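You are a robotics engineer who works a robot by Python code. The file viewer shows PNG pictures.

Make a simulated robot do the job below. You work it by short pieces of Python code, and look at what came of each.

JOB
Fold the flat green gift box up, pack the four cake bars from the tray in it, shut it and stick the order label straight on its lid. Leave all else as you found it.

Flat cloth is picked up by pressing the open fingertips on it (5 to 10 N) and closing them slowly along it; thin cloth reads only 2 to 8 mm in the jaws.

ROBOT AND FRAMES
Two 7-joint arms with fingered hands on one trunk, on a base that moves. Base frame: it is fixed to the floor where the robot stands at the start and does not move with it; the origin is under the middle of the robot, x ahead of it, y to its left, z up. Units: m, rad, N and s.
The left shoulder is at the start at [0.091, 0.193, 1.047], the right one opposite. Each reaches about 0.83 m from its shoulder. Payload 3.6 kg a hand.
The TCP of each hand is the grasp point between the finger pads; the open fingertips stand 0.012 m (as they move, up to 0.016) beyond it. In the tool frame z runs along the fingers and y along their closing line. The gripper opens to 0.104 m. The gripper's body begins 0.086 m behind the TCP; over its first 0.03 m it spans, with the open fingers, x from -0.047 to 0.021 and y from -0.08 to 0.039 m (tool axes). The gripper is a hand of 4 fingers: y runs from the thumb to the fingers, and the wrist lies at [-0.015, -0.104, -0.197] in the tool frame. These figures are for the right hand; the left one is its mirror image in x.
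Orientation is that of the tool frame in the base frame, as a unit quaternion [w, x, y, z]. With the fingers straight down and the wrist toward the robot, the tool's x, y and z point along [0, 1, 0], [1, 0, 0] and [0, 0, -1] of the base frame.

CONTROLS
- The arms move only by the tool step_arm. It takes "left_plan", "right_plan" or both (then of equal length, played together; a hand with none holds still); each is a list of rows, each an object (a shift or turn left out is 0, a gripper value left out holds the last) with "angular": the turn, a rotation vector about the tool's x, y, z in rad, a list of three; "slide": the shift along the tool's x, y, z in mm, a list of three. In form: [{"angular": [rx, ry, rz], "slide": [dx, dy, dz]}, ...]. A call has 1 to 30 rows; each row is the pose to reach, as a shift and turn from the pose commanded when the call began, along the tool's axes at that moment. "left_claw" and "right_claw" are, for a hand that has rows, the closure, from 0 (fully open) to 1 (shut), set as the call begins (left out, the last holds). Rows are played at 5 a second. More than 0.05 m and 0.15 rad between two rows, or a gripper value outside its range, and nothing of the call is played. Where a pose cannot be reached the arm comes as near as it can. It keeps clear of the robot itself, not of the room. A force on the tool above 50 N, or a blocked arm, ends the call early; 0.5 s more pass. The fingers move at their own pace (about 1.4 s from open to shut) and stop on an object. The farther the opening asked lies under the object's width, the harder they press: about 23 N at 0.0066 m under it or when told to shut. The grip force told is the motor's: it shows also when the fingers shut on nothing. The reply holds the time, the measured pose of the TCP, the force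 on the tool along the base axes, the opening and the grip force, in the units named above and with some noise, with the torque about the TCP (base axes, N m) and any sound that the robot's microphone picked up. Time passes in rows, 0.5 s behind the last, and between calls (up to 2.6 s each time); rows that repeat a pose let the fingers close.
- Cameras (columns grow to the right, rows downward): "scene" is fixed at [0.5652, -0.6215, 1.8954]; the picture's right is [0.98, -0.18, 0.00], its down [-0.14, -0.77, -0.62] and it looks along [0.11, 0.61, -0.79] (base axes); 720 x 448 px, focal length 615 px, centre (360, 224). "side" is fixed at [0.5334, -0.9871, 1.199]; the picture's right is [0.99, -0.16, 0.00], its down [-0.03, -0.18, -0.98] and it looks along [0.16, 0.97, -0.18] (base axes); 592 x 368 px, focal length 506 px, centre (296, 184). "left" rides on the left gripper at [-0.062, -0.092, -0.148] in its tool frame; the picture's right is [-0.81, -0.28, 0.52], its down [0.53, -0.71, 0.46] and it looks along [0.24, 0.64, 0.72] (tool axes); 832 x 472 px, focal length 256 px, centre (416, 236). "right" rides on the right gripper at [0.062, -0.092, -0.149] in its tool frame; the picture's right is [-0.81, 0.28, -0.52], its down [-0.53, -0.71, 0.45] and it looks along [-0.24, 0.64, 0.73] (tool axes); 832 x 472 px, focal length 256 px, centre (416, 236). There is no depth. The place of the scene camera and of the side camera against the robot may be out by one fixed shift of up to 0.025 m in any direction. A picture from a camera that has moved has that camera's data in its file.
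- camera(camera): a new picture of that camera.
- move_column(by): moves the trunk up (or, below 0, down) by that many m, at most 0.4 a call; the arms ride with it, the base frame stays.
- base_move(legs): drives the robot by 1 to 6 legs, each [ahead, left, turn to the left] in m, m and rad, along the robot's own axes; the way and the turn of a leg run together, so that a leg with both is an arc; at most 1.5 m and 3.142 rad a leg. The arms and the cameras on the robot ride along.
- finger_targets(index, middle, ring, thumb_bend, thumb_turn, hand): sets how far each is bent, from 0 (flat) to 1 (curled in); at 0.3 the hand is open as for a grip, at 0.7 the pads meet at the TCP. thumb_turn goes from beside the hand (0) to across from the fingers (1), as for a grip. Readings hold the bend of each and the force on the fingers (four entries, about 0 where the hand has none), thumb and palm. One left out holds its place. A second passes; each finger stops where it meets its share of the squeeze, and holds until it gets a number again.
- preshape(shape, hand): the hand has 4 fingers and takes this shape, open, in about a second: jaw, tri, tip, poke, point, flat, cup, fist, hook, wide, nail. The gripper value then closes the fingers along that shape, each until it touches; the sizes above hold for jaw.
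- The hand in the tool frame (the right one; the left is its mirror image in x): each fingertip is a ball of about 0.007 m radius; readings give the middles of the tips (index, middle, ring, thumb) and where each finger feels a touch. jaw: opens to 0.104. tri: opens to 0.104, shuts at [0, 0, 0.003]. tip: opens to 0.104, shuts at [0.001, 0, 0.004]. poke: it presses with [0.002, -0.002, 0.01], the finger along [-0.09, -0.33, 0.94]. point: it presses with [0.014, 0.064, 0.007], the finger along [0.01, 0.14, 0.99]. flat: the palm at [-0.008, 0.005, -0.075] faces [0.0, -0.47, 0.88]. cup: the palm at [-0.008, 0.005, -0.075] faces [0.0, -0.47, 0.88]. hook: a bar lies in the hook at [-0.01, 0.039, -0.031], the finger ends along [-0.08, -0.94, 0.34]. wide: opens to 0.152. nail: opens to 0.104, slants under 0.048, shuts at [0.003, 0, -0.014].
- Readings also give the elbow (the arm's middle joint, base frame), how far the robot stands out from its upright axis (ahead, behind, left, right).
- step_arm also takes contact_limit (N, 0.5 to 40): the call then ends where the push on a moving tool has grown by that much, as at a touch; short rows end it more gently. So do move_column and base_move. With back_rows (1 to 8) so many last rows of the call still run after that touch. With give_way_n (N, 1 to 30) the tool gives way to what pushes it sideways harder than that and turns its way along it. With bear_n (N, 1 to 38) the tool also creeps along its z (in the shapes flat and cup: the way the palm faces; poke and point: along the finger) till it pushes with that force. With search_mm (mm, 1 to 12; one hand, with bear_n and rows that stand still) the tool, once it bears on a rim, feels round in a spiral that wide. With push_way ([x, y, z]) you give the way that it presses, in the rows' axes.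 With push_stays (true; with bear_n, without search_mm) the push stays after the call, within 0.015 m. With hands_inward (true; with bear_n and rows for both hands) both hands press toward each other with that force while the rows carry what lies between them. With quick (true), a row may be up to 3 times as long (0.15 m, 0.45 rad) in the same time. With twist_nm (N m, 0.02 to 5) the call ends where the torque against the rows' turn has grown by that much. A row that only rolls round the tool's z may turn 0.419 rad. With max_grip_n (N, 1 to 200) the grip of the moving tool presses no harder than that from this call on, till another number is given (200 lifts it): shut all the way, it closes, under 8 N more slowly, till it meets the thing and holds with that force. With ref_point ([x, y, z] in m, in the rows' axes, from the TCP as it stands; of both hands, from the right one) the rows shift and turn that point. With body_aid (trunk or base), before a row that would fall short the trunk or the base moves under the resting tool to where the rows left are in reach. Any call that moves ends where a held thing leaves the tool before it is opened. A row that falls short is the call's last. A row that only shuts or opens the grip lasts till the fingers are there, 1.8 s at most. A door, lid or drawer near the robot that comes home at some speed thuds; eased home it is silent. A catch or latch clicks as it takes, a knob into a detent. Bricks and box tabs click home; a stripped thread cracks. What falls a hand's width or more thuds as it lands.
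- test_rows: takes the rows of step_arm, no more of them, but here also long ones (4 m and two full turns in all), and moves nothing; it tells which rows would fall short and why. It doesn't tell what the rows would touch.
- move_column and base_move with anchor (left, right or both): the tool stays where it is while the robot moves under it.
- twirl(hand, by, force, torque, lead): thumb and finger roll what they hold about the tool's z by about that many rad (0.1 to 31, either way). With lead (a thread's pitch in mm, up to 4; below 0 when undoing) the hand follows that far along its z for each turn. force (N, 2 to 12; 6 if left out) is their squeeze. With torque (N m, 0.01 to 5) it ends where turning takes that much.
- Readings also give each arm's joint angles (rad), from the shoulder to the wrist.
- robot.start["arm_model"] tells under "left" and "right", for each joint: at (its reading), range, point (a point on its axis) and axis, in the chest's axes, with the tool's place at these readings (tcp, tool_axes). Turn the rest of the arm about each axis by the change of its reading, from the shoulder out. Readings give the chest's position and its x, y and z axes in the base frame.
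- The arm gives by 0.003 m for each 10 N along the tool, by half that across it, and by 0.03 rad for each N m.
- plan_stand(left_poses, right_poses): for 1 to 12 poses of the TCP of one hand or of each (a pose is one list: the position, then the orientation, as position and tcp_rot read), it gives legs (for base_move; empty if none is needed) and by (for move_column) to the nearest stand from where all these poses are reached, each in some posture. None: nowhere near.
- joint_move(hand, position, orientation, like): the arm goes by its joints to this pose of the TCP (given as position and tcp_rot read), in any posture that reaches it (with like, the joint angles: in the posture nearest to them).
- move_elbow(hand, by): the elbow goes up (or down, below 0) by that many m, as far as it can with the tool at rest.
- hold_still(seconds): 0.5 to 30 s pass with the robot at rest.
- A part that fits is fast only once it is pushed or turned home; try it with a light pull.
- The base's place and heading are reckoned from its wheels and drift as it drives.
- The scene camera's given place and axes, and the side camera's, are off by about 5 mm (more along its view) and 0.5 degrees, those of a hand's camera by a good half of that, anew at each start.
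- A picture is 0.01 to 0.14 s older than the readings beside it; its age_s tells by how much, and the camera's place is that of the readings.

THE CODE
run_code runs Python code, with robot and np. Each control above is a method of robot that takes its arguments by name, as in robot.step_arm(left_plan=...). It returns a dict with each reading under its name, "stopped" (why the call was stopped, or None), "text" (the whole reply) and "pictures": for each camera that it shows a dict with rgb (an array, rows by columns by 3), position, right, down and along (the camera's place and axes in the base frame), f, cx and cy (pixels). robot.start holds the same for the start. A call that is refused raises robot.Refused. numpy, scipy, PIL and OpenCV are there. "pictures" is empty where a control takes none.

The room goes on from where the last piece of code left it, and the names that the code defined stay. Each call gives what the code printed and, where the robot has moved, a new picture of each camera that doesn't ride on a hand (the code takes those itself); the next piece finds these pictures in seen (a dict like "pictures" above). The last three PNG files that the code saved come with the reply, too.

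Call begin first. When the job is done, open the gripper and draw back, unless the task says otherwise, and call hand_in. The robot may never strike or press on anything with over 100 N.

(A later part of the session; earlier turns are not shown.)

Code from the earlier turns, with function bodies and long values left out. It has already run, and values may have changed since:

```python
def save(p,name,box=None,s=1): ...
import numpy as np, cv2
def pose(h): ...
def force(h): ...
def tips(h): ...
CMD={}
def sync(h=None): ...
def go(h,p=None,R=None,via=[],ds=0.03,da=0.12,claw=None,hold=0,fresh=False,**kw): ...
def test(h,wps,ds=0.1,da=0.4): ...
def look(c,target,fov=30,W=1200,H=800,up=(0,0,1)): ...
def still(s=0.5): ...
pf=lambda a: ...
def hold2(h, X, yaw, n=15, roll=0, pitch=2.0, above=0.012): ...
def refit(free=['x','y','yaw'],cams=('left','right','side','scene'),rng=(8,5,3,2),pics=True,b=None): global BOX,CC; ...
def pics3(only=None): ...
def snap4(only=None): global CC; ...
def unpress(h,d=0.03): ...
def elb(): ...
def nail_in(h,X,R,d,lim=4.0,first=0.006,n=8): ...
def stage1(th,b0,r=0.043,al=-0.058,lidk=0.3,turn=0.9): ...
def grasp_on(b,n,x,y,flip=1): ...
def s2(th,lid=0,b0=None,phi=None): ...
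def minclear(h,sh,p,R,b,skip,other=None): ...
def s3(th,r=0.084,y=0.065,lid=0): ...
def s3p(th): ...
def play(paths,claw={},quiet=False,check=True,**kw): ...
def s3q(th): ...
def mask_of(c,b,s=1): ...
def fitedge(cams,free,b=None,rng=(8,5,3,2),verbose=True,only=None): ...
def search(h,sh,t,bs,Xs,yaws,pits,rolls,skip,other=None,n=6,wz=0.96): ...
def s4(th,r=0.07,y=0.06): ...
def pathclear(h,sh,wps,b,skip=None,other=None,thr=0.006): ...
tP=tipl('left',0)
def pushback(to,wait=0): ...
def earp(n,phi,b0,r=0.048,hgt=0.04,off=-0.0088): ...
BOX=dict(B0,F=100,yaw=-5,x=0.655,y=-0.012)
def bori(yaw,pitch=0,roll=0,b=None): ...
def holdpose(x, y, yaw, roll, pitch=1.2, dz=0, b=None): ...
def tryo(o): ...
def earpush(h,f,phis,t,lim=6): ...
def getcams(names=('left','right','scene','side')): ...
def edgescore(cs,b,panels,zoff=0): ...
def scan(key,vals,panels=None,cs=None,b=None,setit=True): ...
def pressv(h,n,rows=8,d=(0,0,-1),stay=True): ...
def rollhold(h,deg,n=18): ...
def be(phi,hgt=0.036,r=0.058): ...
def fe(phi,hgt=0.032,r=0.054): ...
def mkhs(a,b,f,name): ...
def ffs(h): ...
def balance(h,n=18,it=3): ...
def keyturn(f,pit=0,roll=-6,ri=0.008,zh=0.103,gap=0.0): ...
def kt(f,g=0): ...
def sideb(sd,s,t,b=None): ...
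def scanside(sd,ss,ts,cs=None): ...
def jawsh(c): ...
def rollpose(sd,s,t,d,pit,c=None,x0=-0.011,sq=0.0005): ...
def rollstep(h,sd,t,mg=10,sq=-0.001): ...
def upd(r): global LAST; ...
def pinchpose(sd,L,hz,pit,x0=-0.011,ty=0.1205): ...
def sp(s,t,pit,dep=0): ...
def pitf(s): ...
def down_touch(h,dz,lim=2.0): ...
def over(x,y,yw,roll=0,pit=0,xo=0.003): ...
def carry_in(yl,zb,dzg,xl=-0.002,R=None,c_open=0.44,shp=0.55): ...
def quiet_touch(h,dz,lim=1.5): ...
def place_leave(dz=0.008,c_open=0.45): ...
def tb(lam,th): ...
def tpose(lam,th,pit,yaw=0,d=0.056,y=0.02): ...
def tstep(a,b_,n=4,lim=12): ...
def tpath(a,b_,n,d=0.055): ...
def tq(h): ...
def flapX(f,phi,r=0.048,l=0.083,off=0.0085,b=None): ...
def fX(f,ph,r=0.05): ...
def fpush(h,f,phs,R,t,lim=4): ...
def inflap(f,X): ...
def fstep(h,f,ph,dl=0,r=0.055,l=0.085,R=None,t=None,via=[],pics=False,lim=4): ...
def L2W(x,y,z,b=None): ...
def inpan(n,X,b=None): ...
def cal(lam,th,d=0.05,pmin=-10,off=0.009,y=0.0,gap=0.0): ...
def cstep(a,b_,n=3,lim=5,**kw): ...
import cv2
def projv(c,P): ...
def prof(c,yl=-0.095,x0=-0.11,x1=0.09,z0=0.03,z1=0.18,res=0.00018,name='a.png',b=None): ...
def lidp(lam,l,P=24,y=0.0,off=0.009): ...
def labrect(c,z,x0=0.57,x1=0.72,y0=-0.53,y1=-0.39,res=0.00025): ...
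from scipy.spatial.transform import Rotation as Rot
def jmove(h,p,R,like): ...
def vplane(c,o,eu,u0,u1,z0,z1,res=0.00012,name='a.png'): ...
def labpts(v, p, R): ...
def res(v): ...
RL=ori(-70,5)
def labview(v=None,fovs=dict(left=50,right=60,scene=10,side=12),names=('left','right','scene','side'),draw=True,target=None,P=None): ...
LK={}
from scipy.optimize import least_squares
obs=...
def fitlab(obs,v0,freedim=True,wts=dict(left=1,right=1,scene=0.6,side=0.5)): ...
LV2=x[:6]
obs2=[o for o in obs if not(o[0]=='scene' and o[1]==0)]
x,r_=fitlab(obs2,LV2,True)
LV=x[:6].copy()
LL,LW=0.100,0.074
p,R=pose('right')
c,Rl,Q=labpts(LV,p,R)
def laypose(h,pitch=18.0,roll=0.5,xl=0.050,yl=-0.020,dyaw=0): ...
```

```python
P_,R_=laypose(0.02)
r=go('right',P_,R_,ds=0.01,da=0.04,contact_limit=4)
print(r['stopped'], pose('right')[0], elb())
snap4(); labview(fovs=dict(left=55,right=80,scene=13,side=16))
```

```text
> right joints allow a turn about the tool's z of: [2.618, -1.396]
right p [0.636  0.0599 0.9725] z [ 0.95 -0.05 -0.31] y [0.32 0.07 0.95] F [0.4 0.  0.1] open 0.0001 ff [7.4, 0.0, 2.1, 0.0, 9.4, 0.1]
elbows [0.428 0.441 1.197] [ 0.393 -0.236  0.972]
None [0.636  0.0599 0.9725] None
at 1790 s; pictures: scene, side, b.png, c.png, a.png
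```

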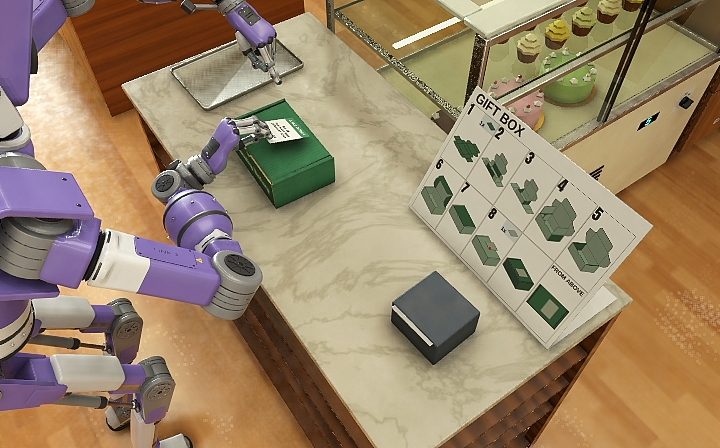

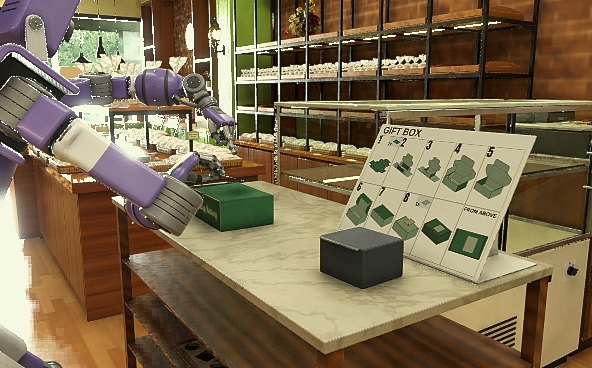

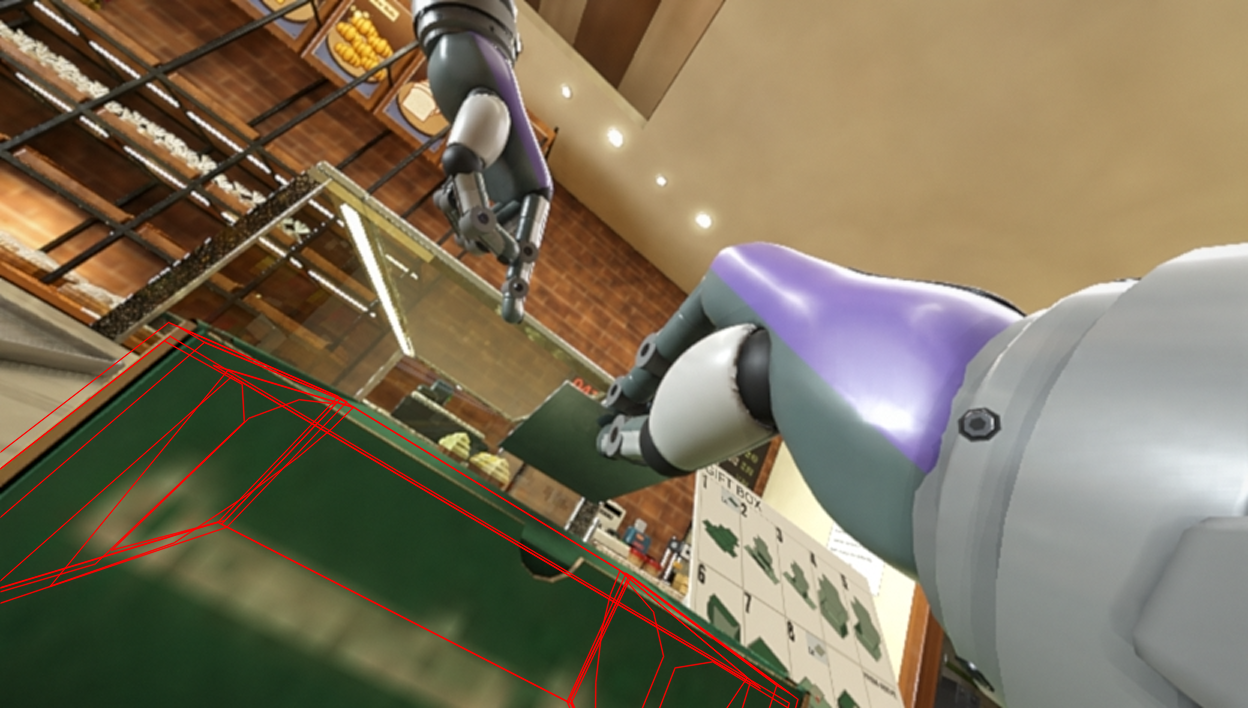

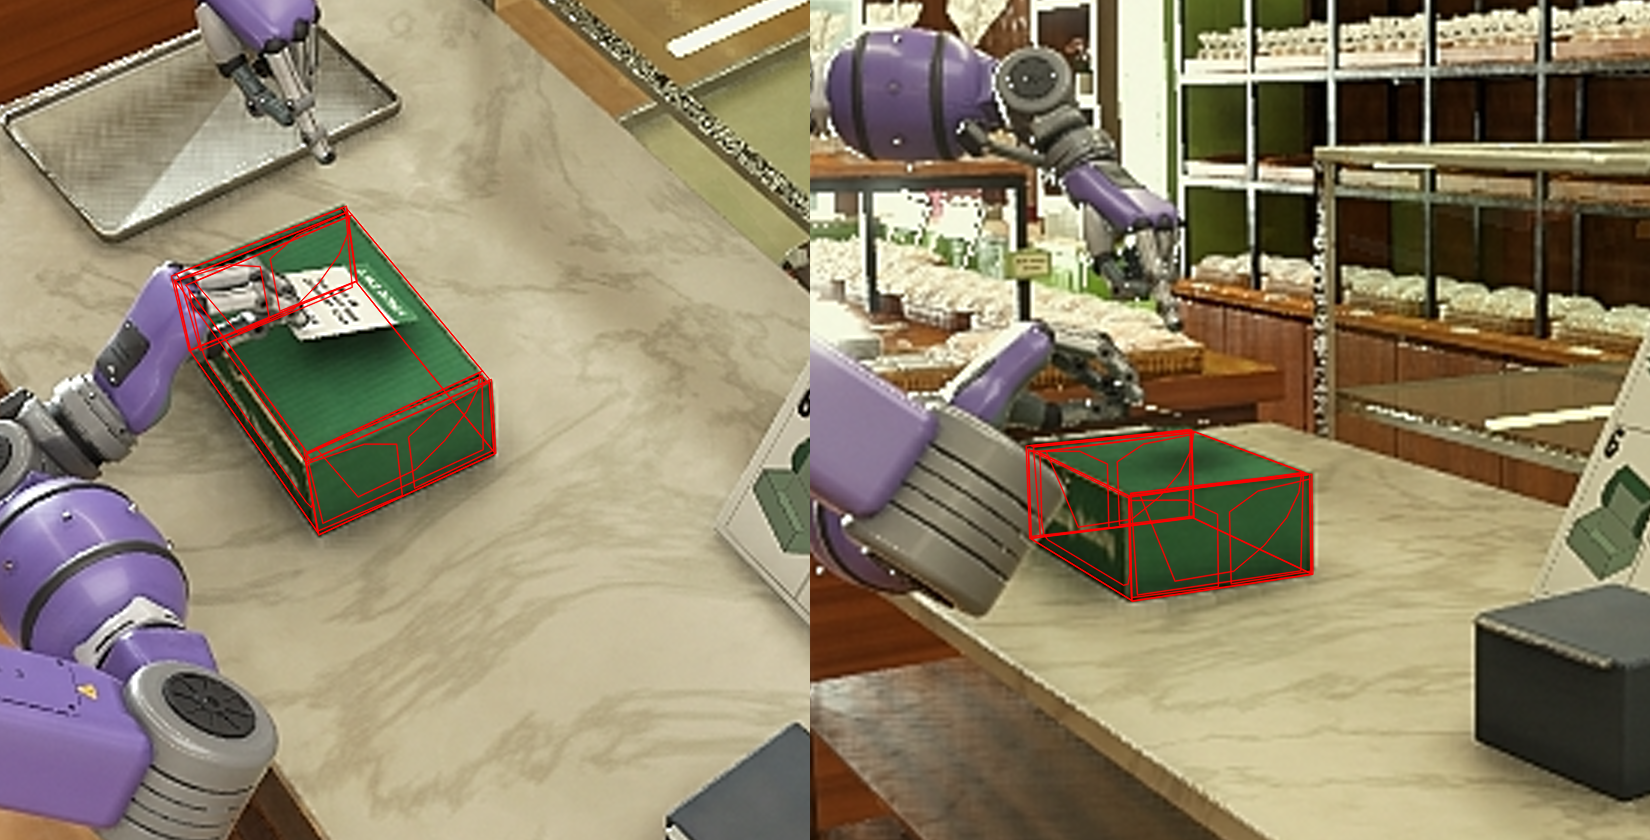

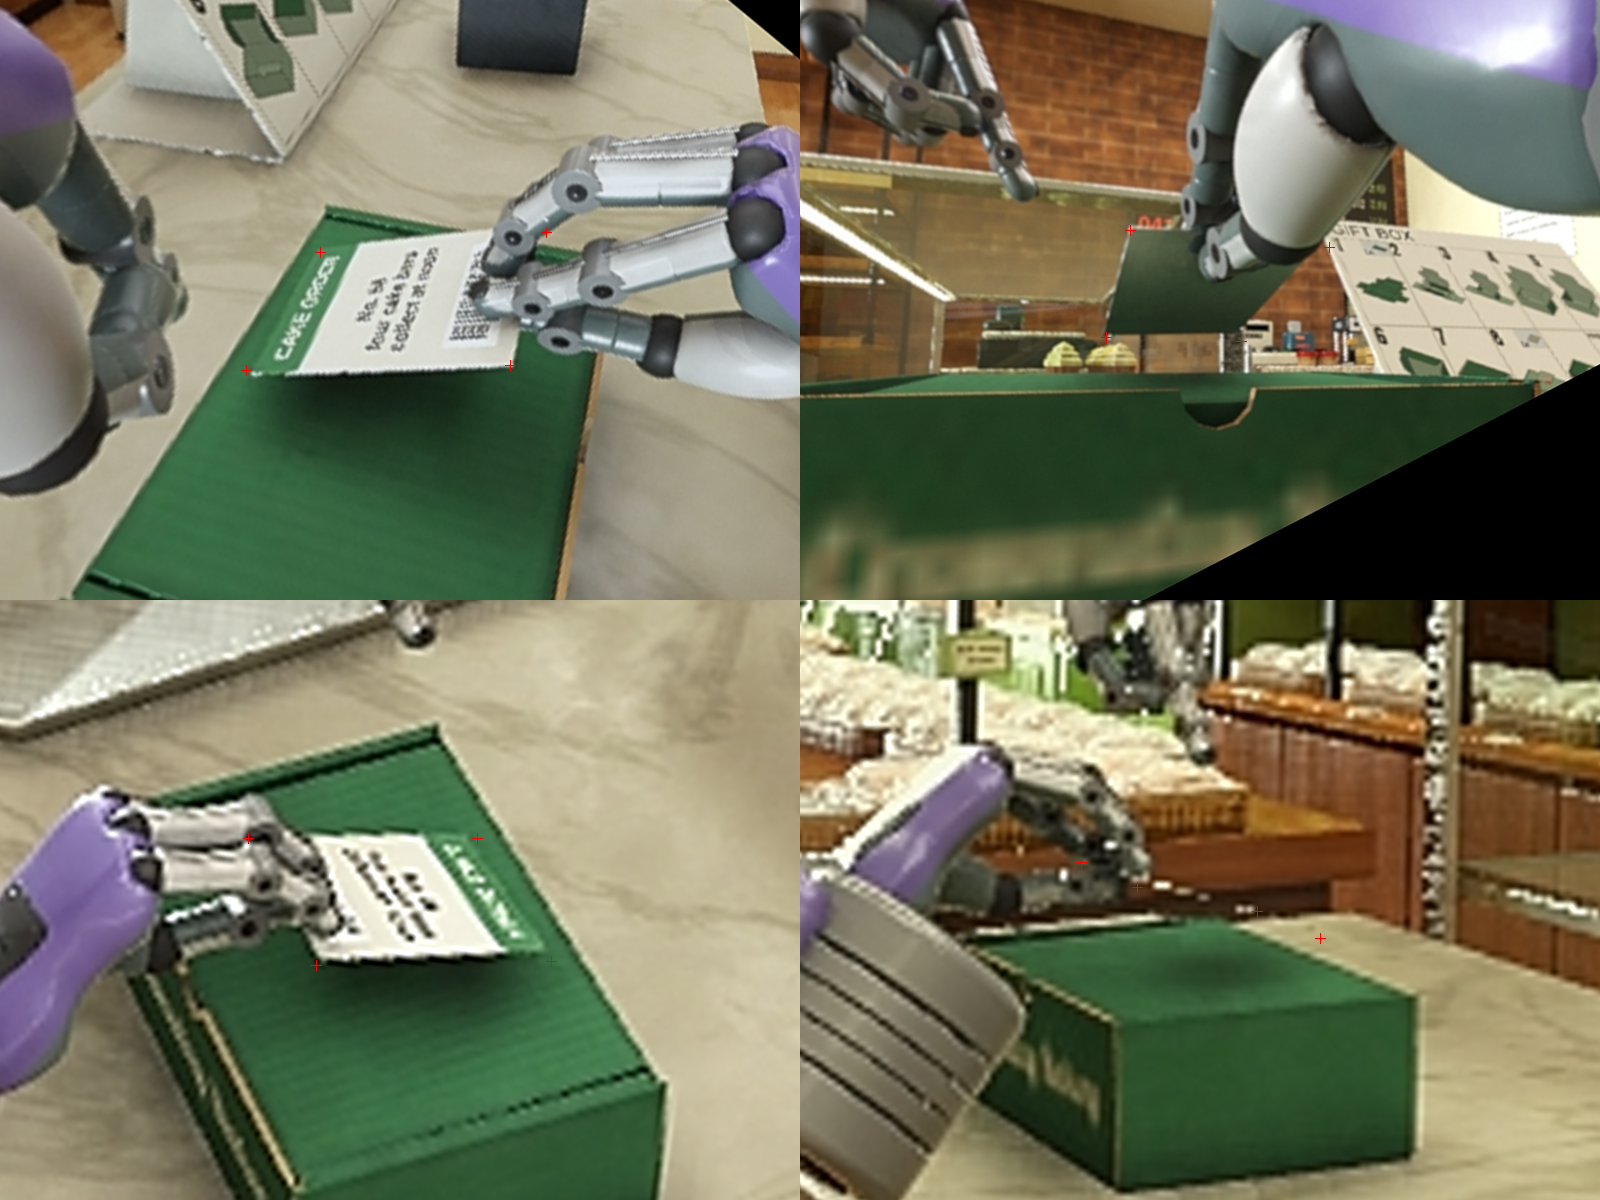

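```python
labview(fovs=dict(left=36,right=45,scene=8,side=12),draw=True)
```

```text
at 1790 s; pictures: a.png
```

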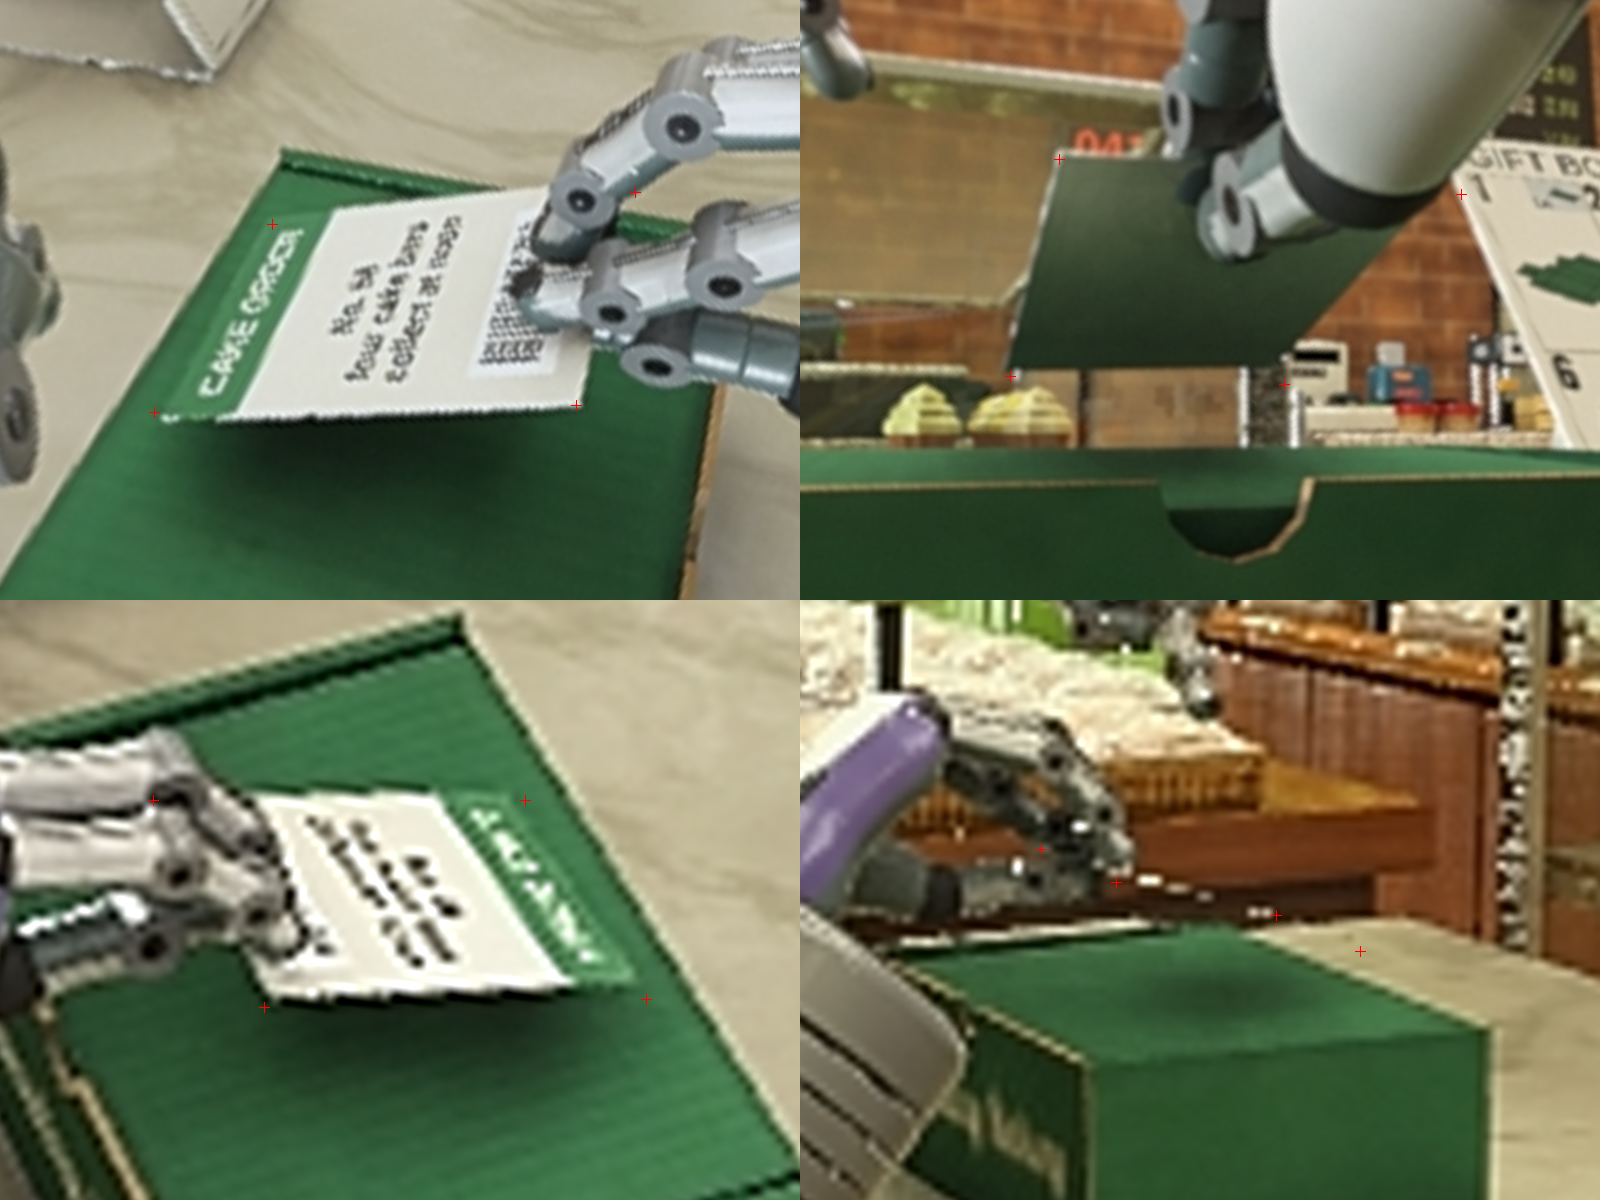

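```python
obs=[('left',1,(162,420)),('left',2,(278,216)),('left',0,(582,407)),('right',0,(258,150)),('right',1,(205,373)),('right',2,(479,366)),('scene',3,(277,400)),('scene',2,(636,381)),('scene',1,(510,193))]
for fd in (True,False):
    x,r_=fitlab(obs,LV,fd); print(x,r_.round(1))
    c,Rl,Q=labpts(x[:6],*pose('right')); print(c,Rot.from_matrix(Rl).as_euler('ZYX',degrees=True)); print(Q)
x,r_=fitlab(obs,LV,True); LV=x[:6].copy()
for cams in (('left',),('scene',),('left','scene','side')):
    b=fitedge([CC[n] for n in cams],['x','y','yaw'],BOX,rng=(5,3,2)); print(cams,b['x'],b['y'],b['yaw'])
```

```text
[-0.0013 -0.0007  0.0422  0.0049  0.0161  0.0521  0.0971  0.0747] [ 0.7 -0.3 -0.9 -0.1 -0.1 -0.3 -0.1  0.6 -0.5 -0.6  0.5  0.5 -0.8 -0.9  0.4  0.4 -0.3  0.2]
[0.6758 0.0564 0.9587] [-2.1853 18.5476 -1.5662]
[[0.6295 0.0952 0.9737]
 [0.7242 0.0915 0.9419]
 [0.7221 0.0176 0.9438]
 [0.6273 0.0212 0.9756]]
[-0.0012 -0.0008  0.0419  0.0048  0.0076  0.0493  0.1     0.074 ] [-0.2 -0.6 -1.6  0.   1.4 -0.1 -0.1 -0.1  0.   0.1  0.2  0.8 -2.1 -1.2  0.9  0.3  0.6  0.6]
[0.6755 0.0565 0.9587] [-2.6989 18.5154 -1.8859]
[[0.6295 0.0957 0.9735]
 [0.7242 0.0912 0.9417]
 [0.7215 0.0173 0.944 ]
 [0.6267 0.0218 0.9758]]
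{'x': 0.6745, 'y': 0.0722, 'yaw': -3.7} n [240] med 0.32
('left',) 0.6745488814841334 0.0721502744204423 -3.667179407328722
{'x': 0.6738, 'y': 0.0731, 'yaw': -3.0} n [269] med 0.31
('scene',) 0.6738165140864937 0.07312979511641096 -3.006534395909539
{'x': 0.6743, 'y': 0.0727, 'yaw': -3.5} n [245, 270, 383] med 0.47
('left', 'scene', 'side') 0.6743181477098076 0.07265761787234919 -3.463497806959697
at 1790 s; pictures: none, as the robot has not moved
```

```python
BOX.update(x=0.6743,y=0.0727,yaw=-3.4)
LL,LW=0.099,0.0745
P_,R_=laypose(0.003,pitch=18.4,roll=-0.3,xl=0.0495,yl=-0.019)
print(P_)
r=go('right',P_,R_,ds=0.004,da=0.02,contact_limit=2.5)
print(r['stopped'], pose('right')[0]); elb()
snap4(); labview(fovs=dict(left=45,right=60,scene=10,side=14))
```

```text
[0.636  0.058  0.9513]
  > right joints allow a turn about the tool's z of: [2.618, -1.396]
right p [0.6377 0.0605 0.9549] z [ 0.95 -0.07 -0.31] y [0.32 0.03 0.95] F [ 0.1 -0.  -0.1] open 0.0001 ff [7.2, 0.0, 2.0, 0.1, 9.4, 0.1]
!! low elbow right [ 0.388 -0.228  0.959]
None [0.6377 0.0605 0.9549]
elbows [0.428 0.441 1.197] [ 0.388 -0.228  0.959]
at 1791 s; pictures: scene, side, b.png, c.png, a.png
```

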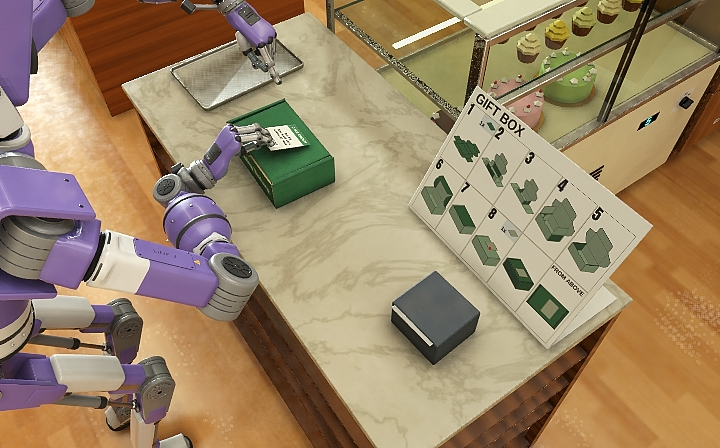

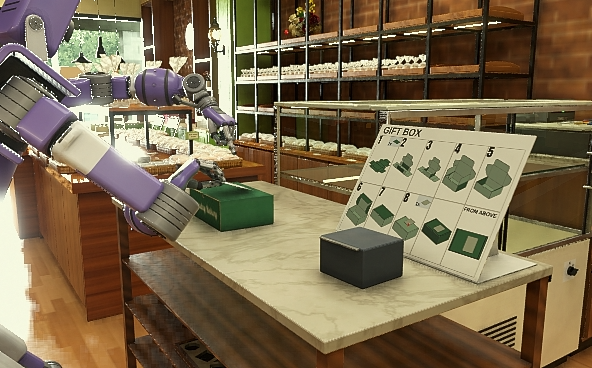

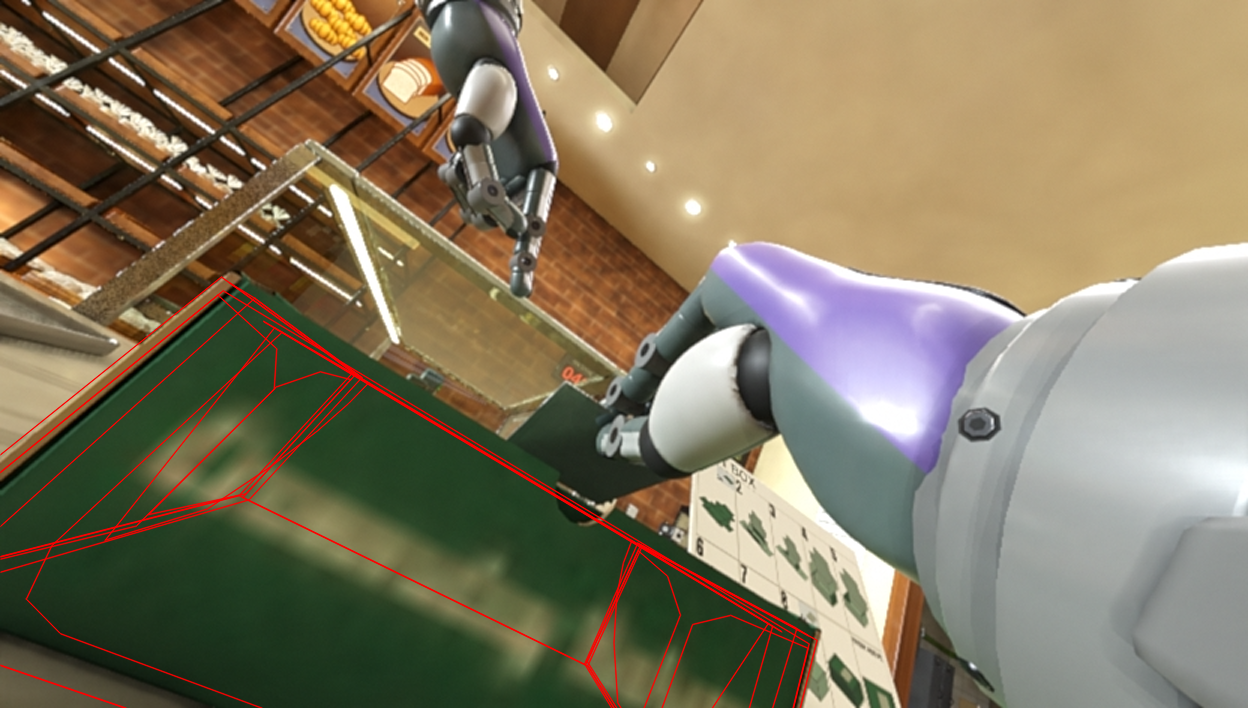

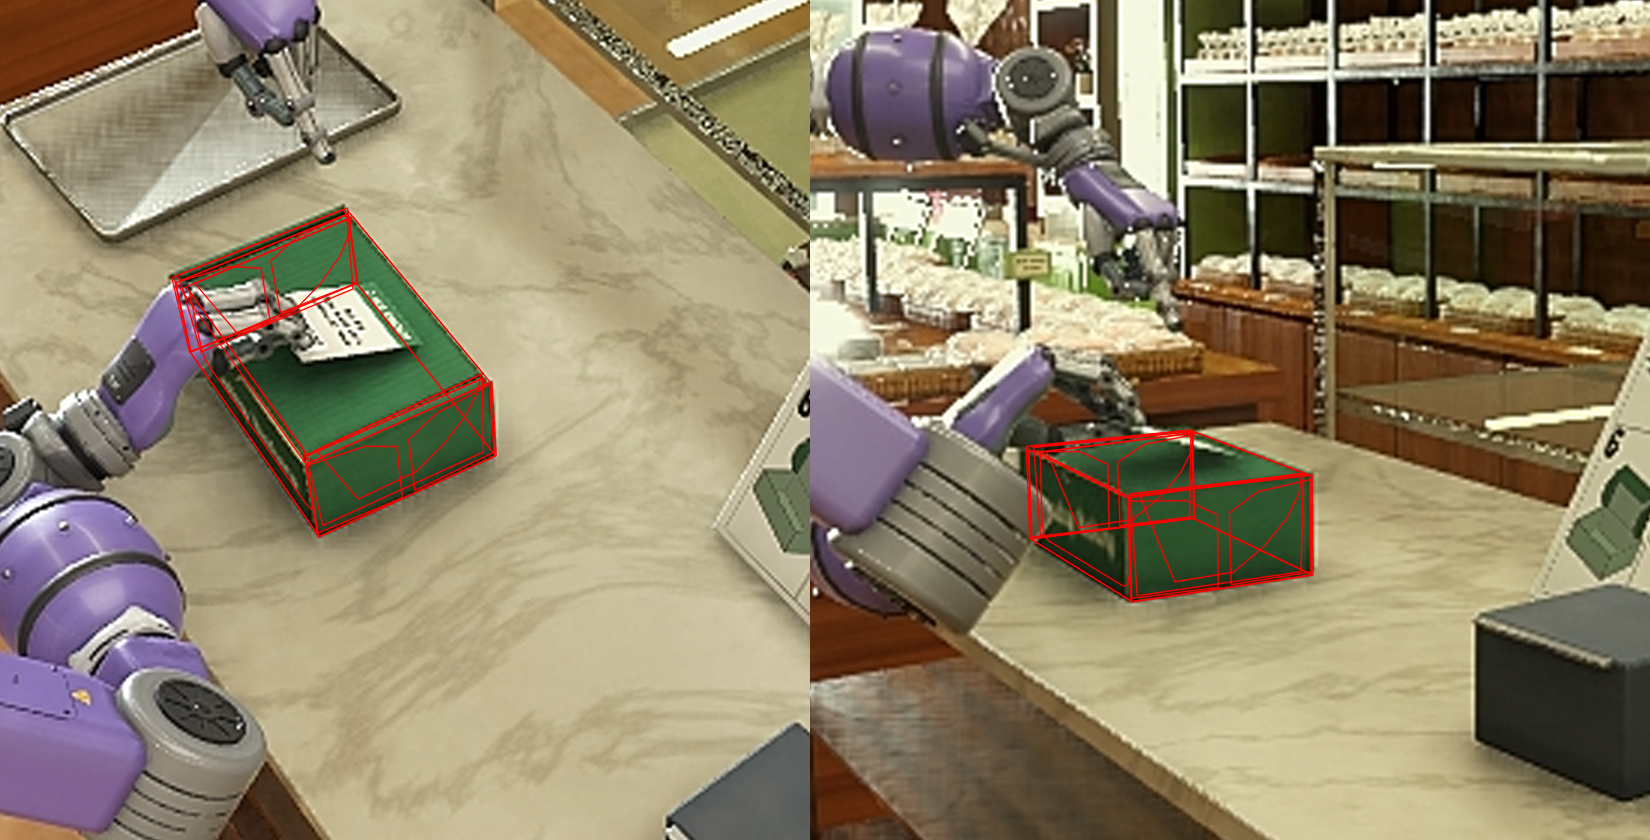

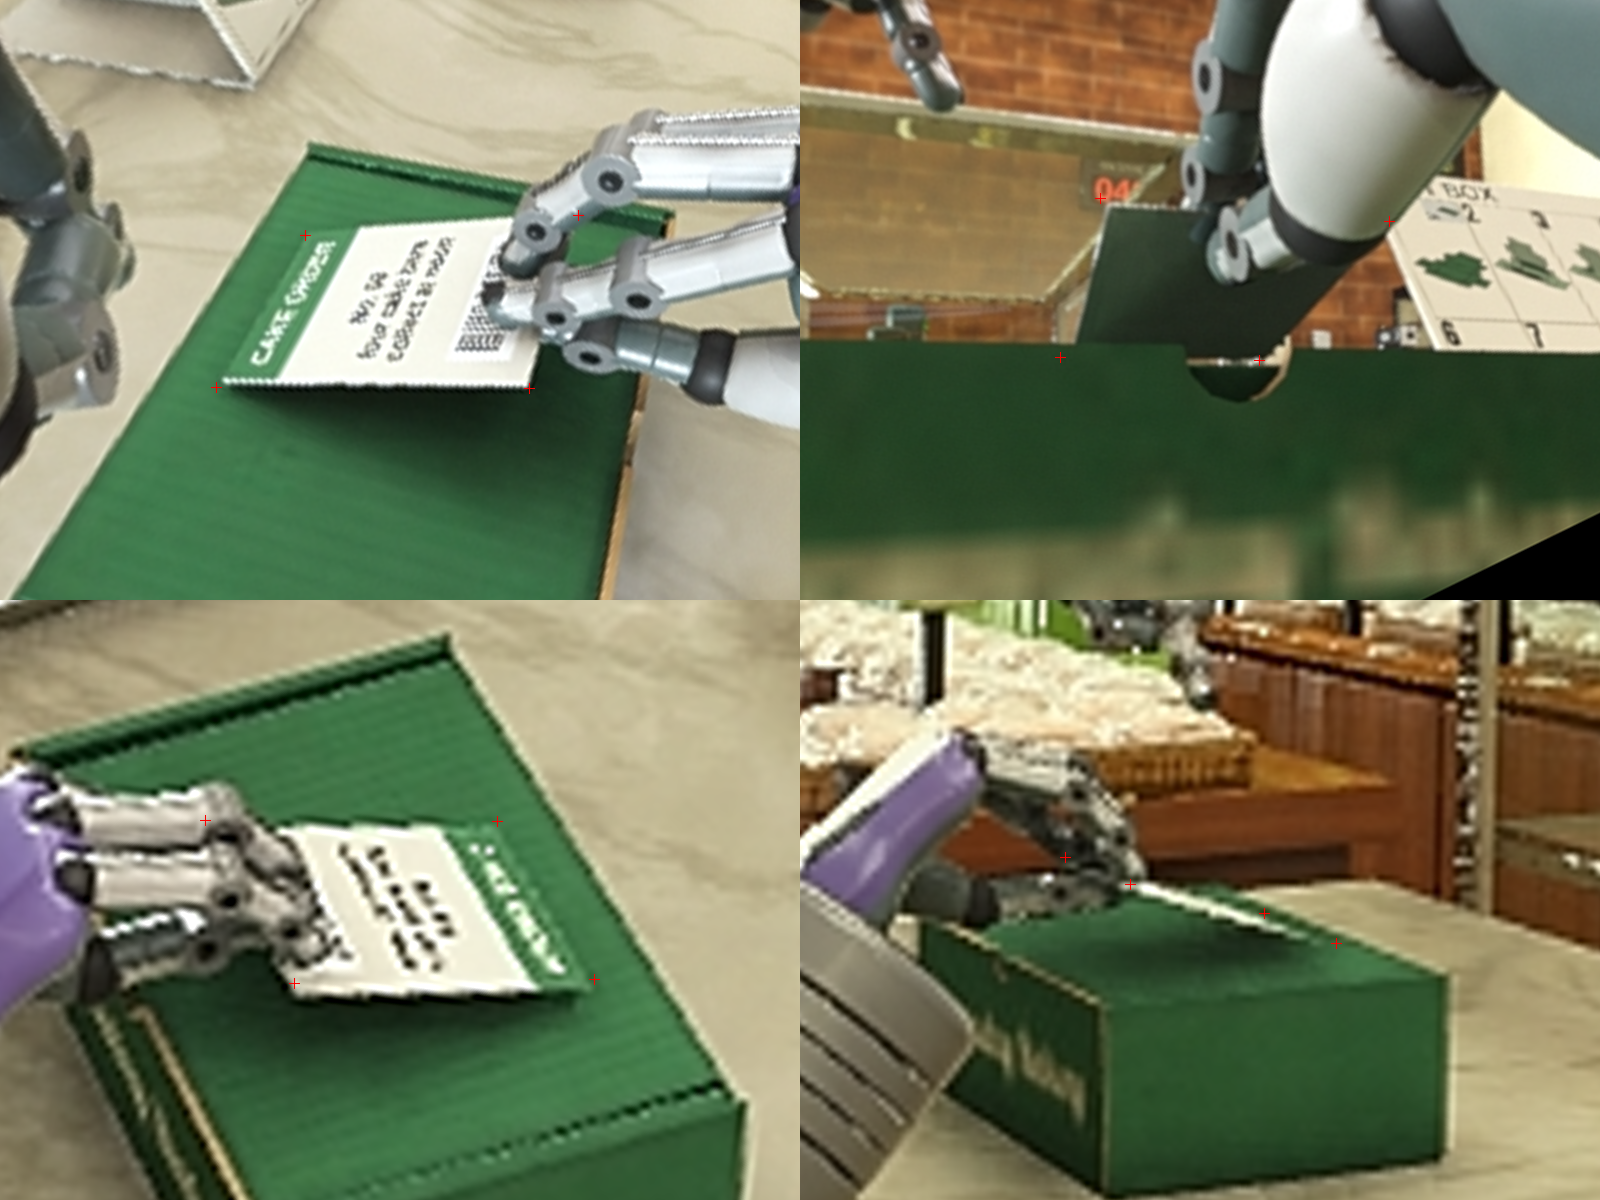

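```python
still(0.6); print(pose('right')[0], CMD['right'][0], force('right'))
print(tP, RL.round(2))
X=L2W(0.034,-0.019,0.078); X[2]=0.952
Pl=X-RL@tP
print(test('left',[(Pl+[0,0,0.03],RL),(Pl,RL),(Pl-[0,0,0.03],RL)]))
r=go('left',Pl,RL,via=[(Pl+[0,0,0.03],RL)],ds=0.015,contact_limit=3)
still(0.5); print(tips('left'))
snap4(); labview(fovs=dict(left=60,right=60,scene=10,side=14))
```

```text
[0.6376 0.0606 0.9549] [0.636  0.058  0.9513] [-0.015  0.447 -0.5  ]
[-0.0137  0.0631 -0.0003] [[ 0.94  0.34  0.03]
 [ 0.34 -0.94 -0.08]
 [ 0.    0.09 -1.  ]]
every row is in reach
left fingertips at the last pose, as now bent (base frame): [[0.6, 0.392, 0.917], [0.567, 0.459, 0.972], [0.576, 0.471, 0.976], [0.575, 0.411, 0.944]]
  > left joints allow a turn about the tool's z of: [1.047, -0.349]
left p [0.6993 0.1164 0.9457] z [ 0.03 -0.09 -1.  ] y [ 0.34 -0.94  0.09] F [-0.1 -0.6 -0.3] open 0.0002 ff [0.0, 0.0, 0.0, 0.1, 0.0, 0.0]
[[0.7067 0.0567 0.9475]
 [0.7054 0.1313 1.0024]
 [0.7182 0.1383 1.0061]
 [0.6922 0.0837 0.9753]]
at 1798 s; pictures: scene, side, b.png, c.png, a.png
```

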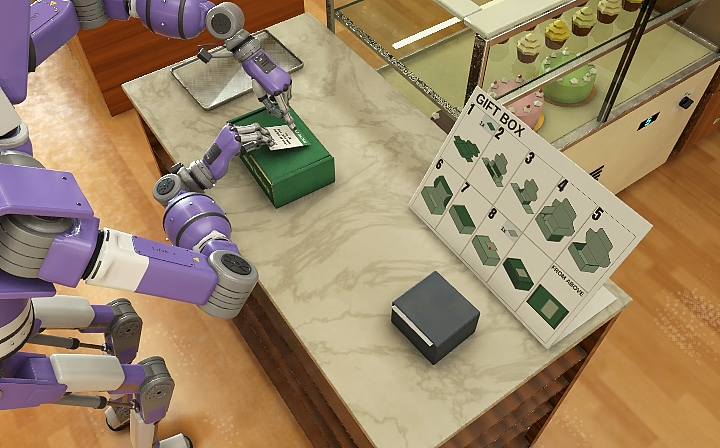

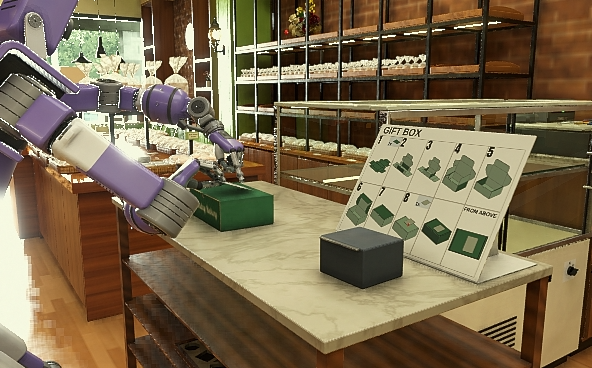

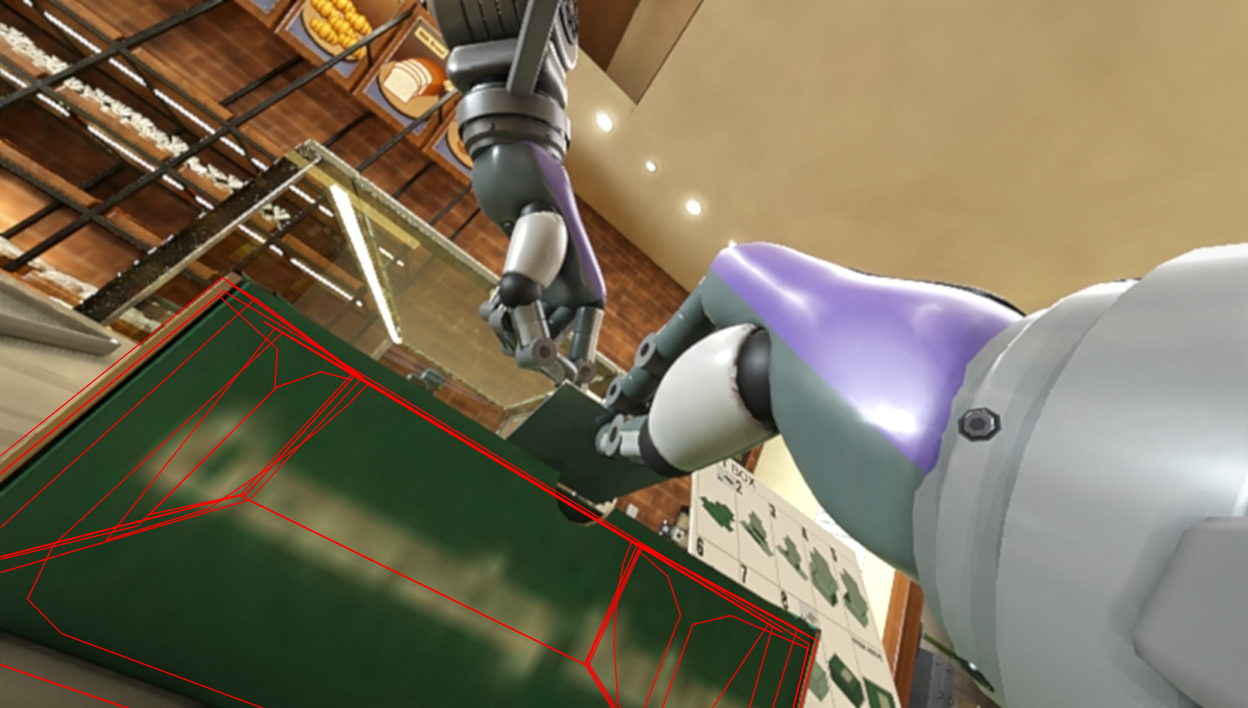

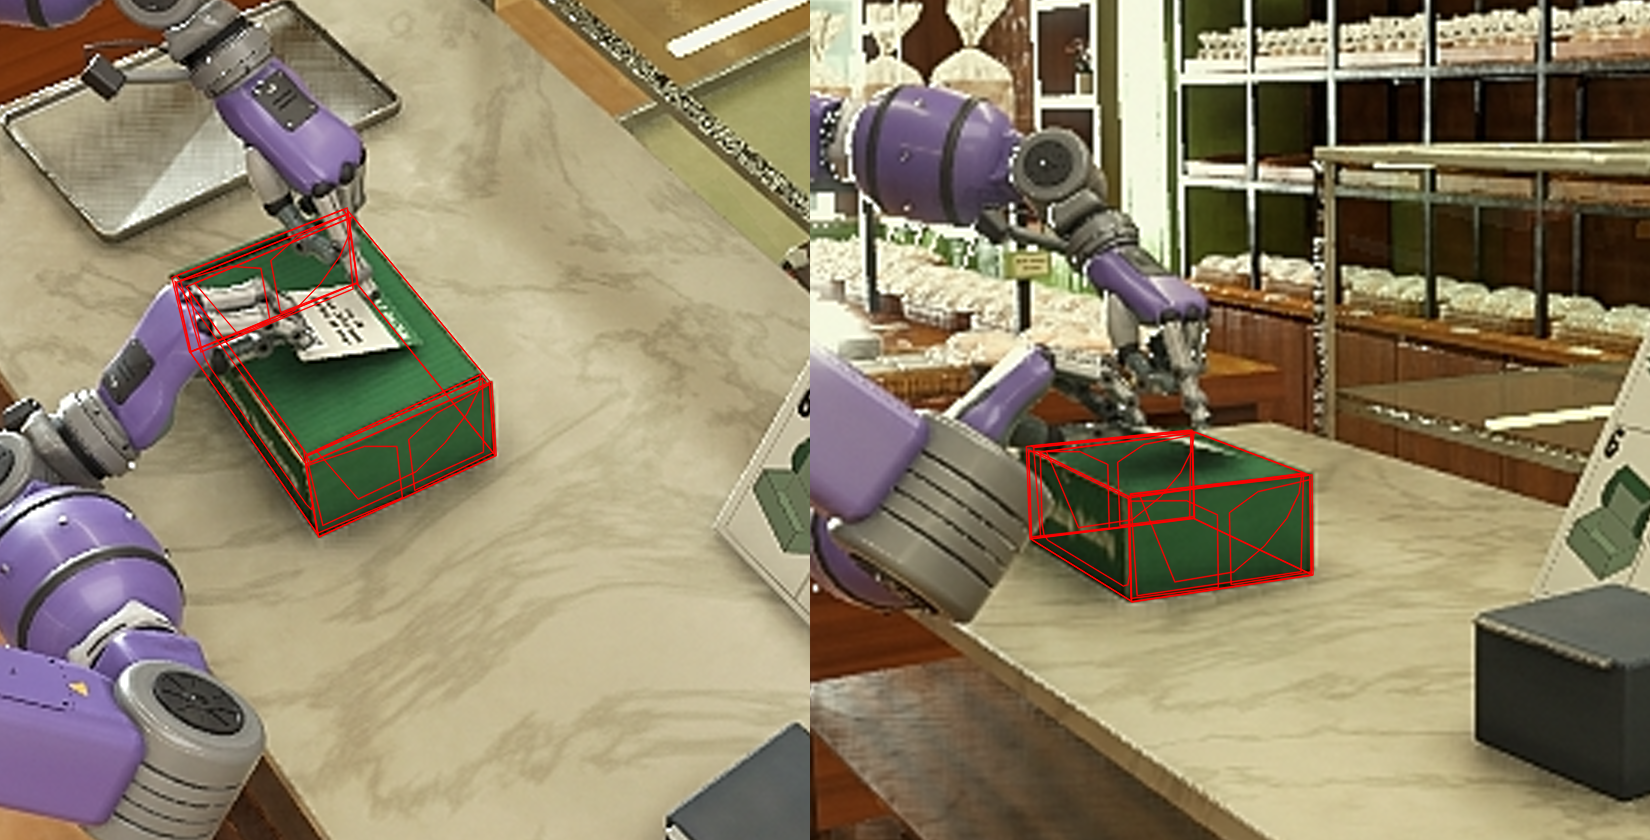

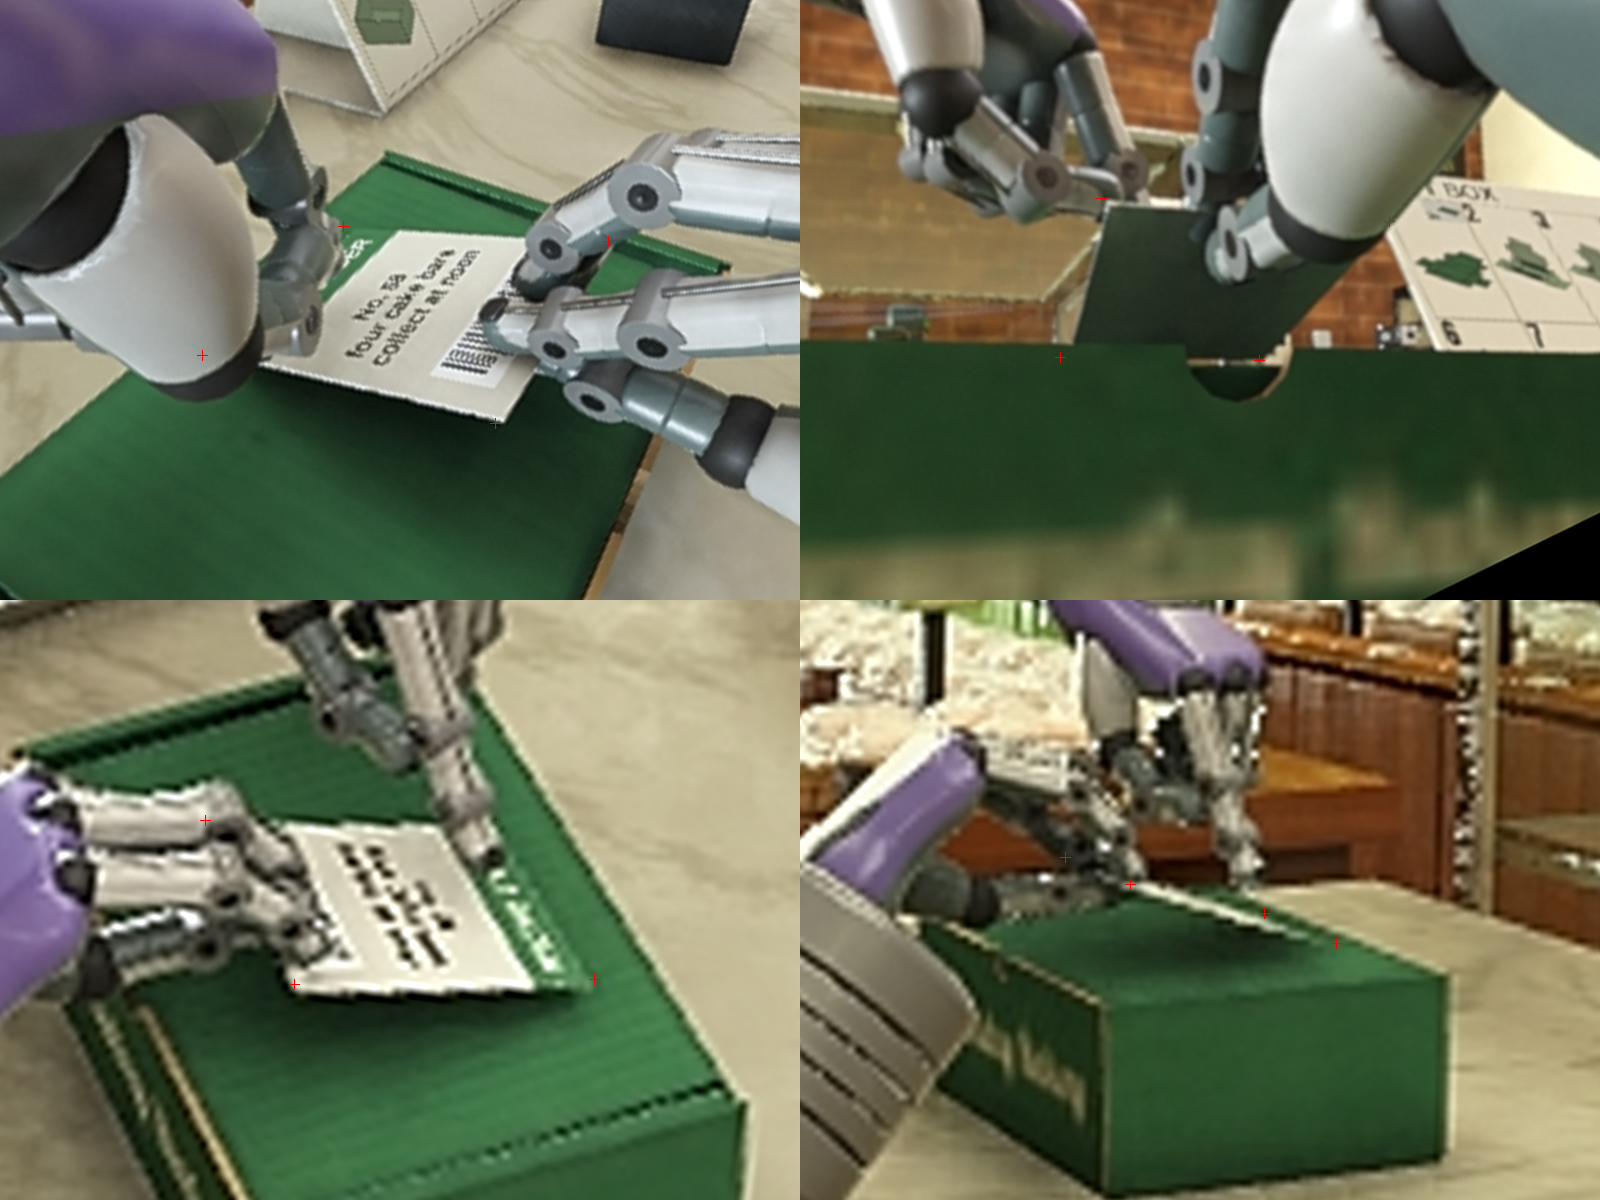

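```python
sync(); p,R=CMD['right']; print(p)
r=go('right',p+[0.0005,-0.001,-0.007],R,ds=0.0015,contact_limit=2.0)
still(0.8); print(r['stopped'], pose('right')[0], force('right'), tips('right')); elb()
snap4(); labview(fovs=dict(left=60,right=50,scene=10,side=14))
```

```text
[0.6376 0.0606 0.9549]
  > right joints allow a turn about the tool's z of: [2.618, -1.571]
right p [0.638  0.0586 0.9484] z [ 0.95 -0.07 -0.31] y [0.32 0.03 0.95] F [ 0.3  0.2 -0.6] open 0.0001 ff [6.8, 0.1, 1.8, 0.0, 8.5, 0.0]
!! low elbow right [ 0.389 -0.228  0.962]
None [0.638  0.0587 0.9487] [0.5153 0.6438 0.6   ] [[0.6435 0.0658 0.9504]
 [0.6418 0.0474 0.9534]
 [0.6372 0.0305 0.9525]
 [0.6396 0.0581 0.9413]]
elbows [0.45  0.414 1.177] [ 0.389 -0.228  0.962]
at 1800 s; pictures: scene, side, b.png, c.png, a.png
```

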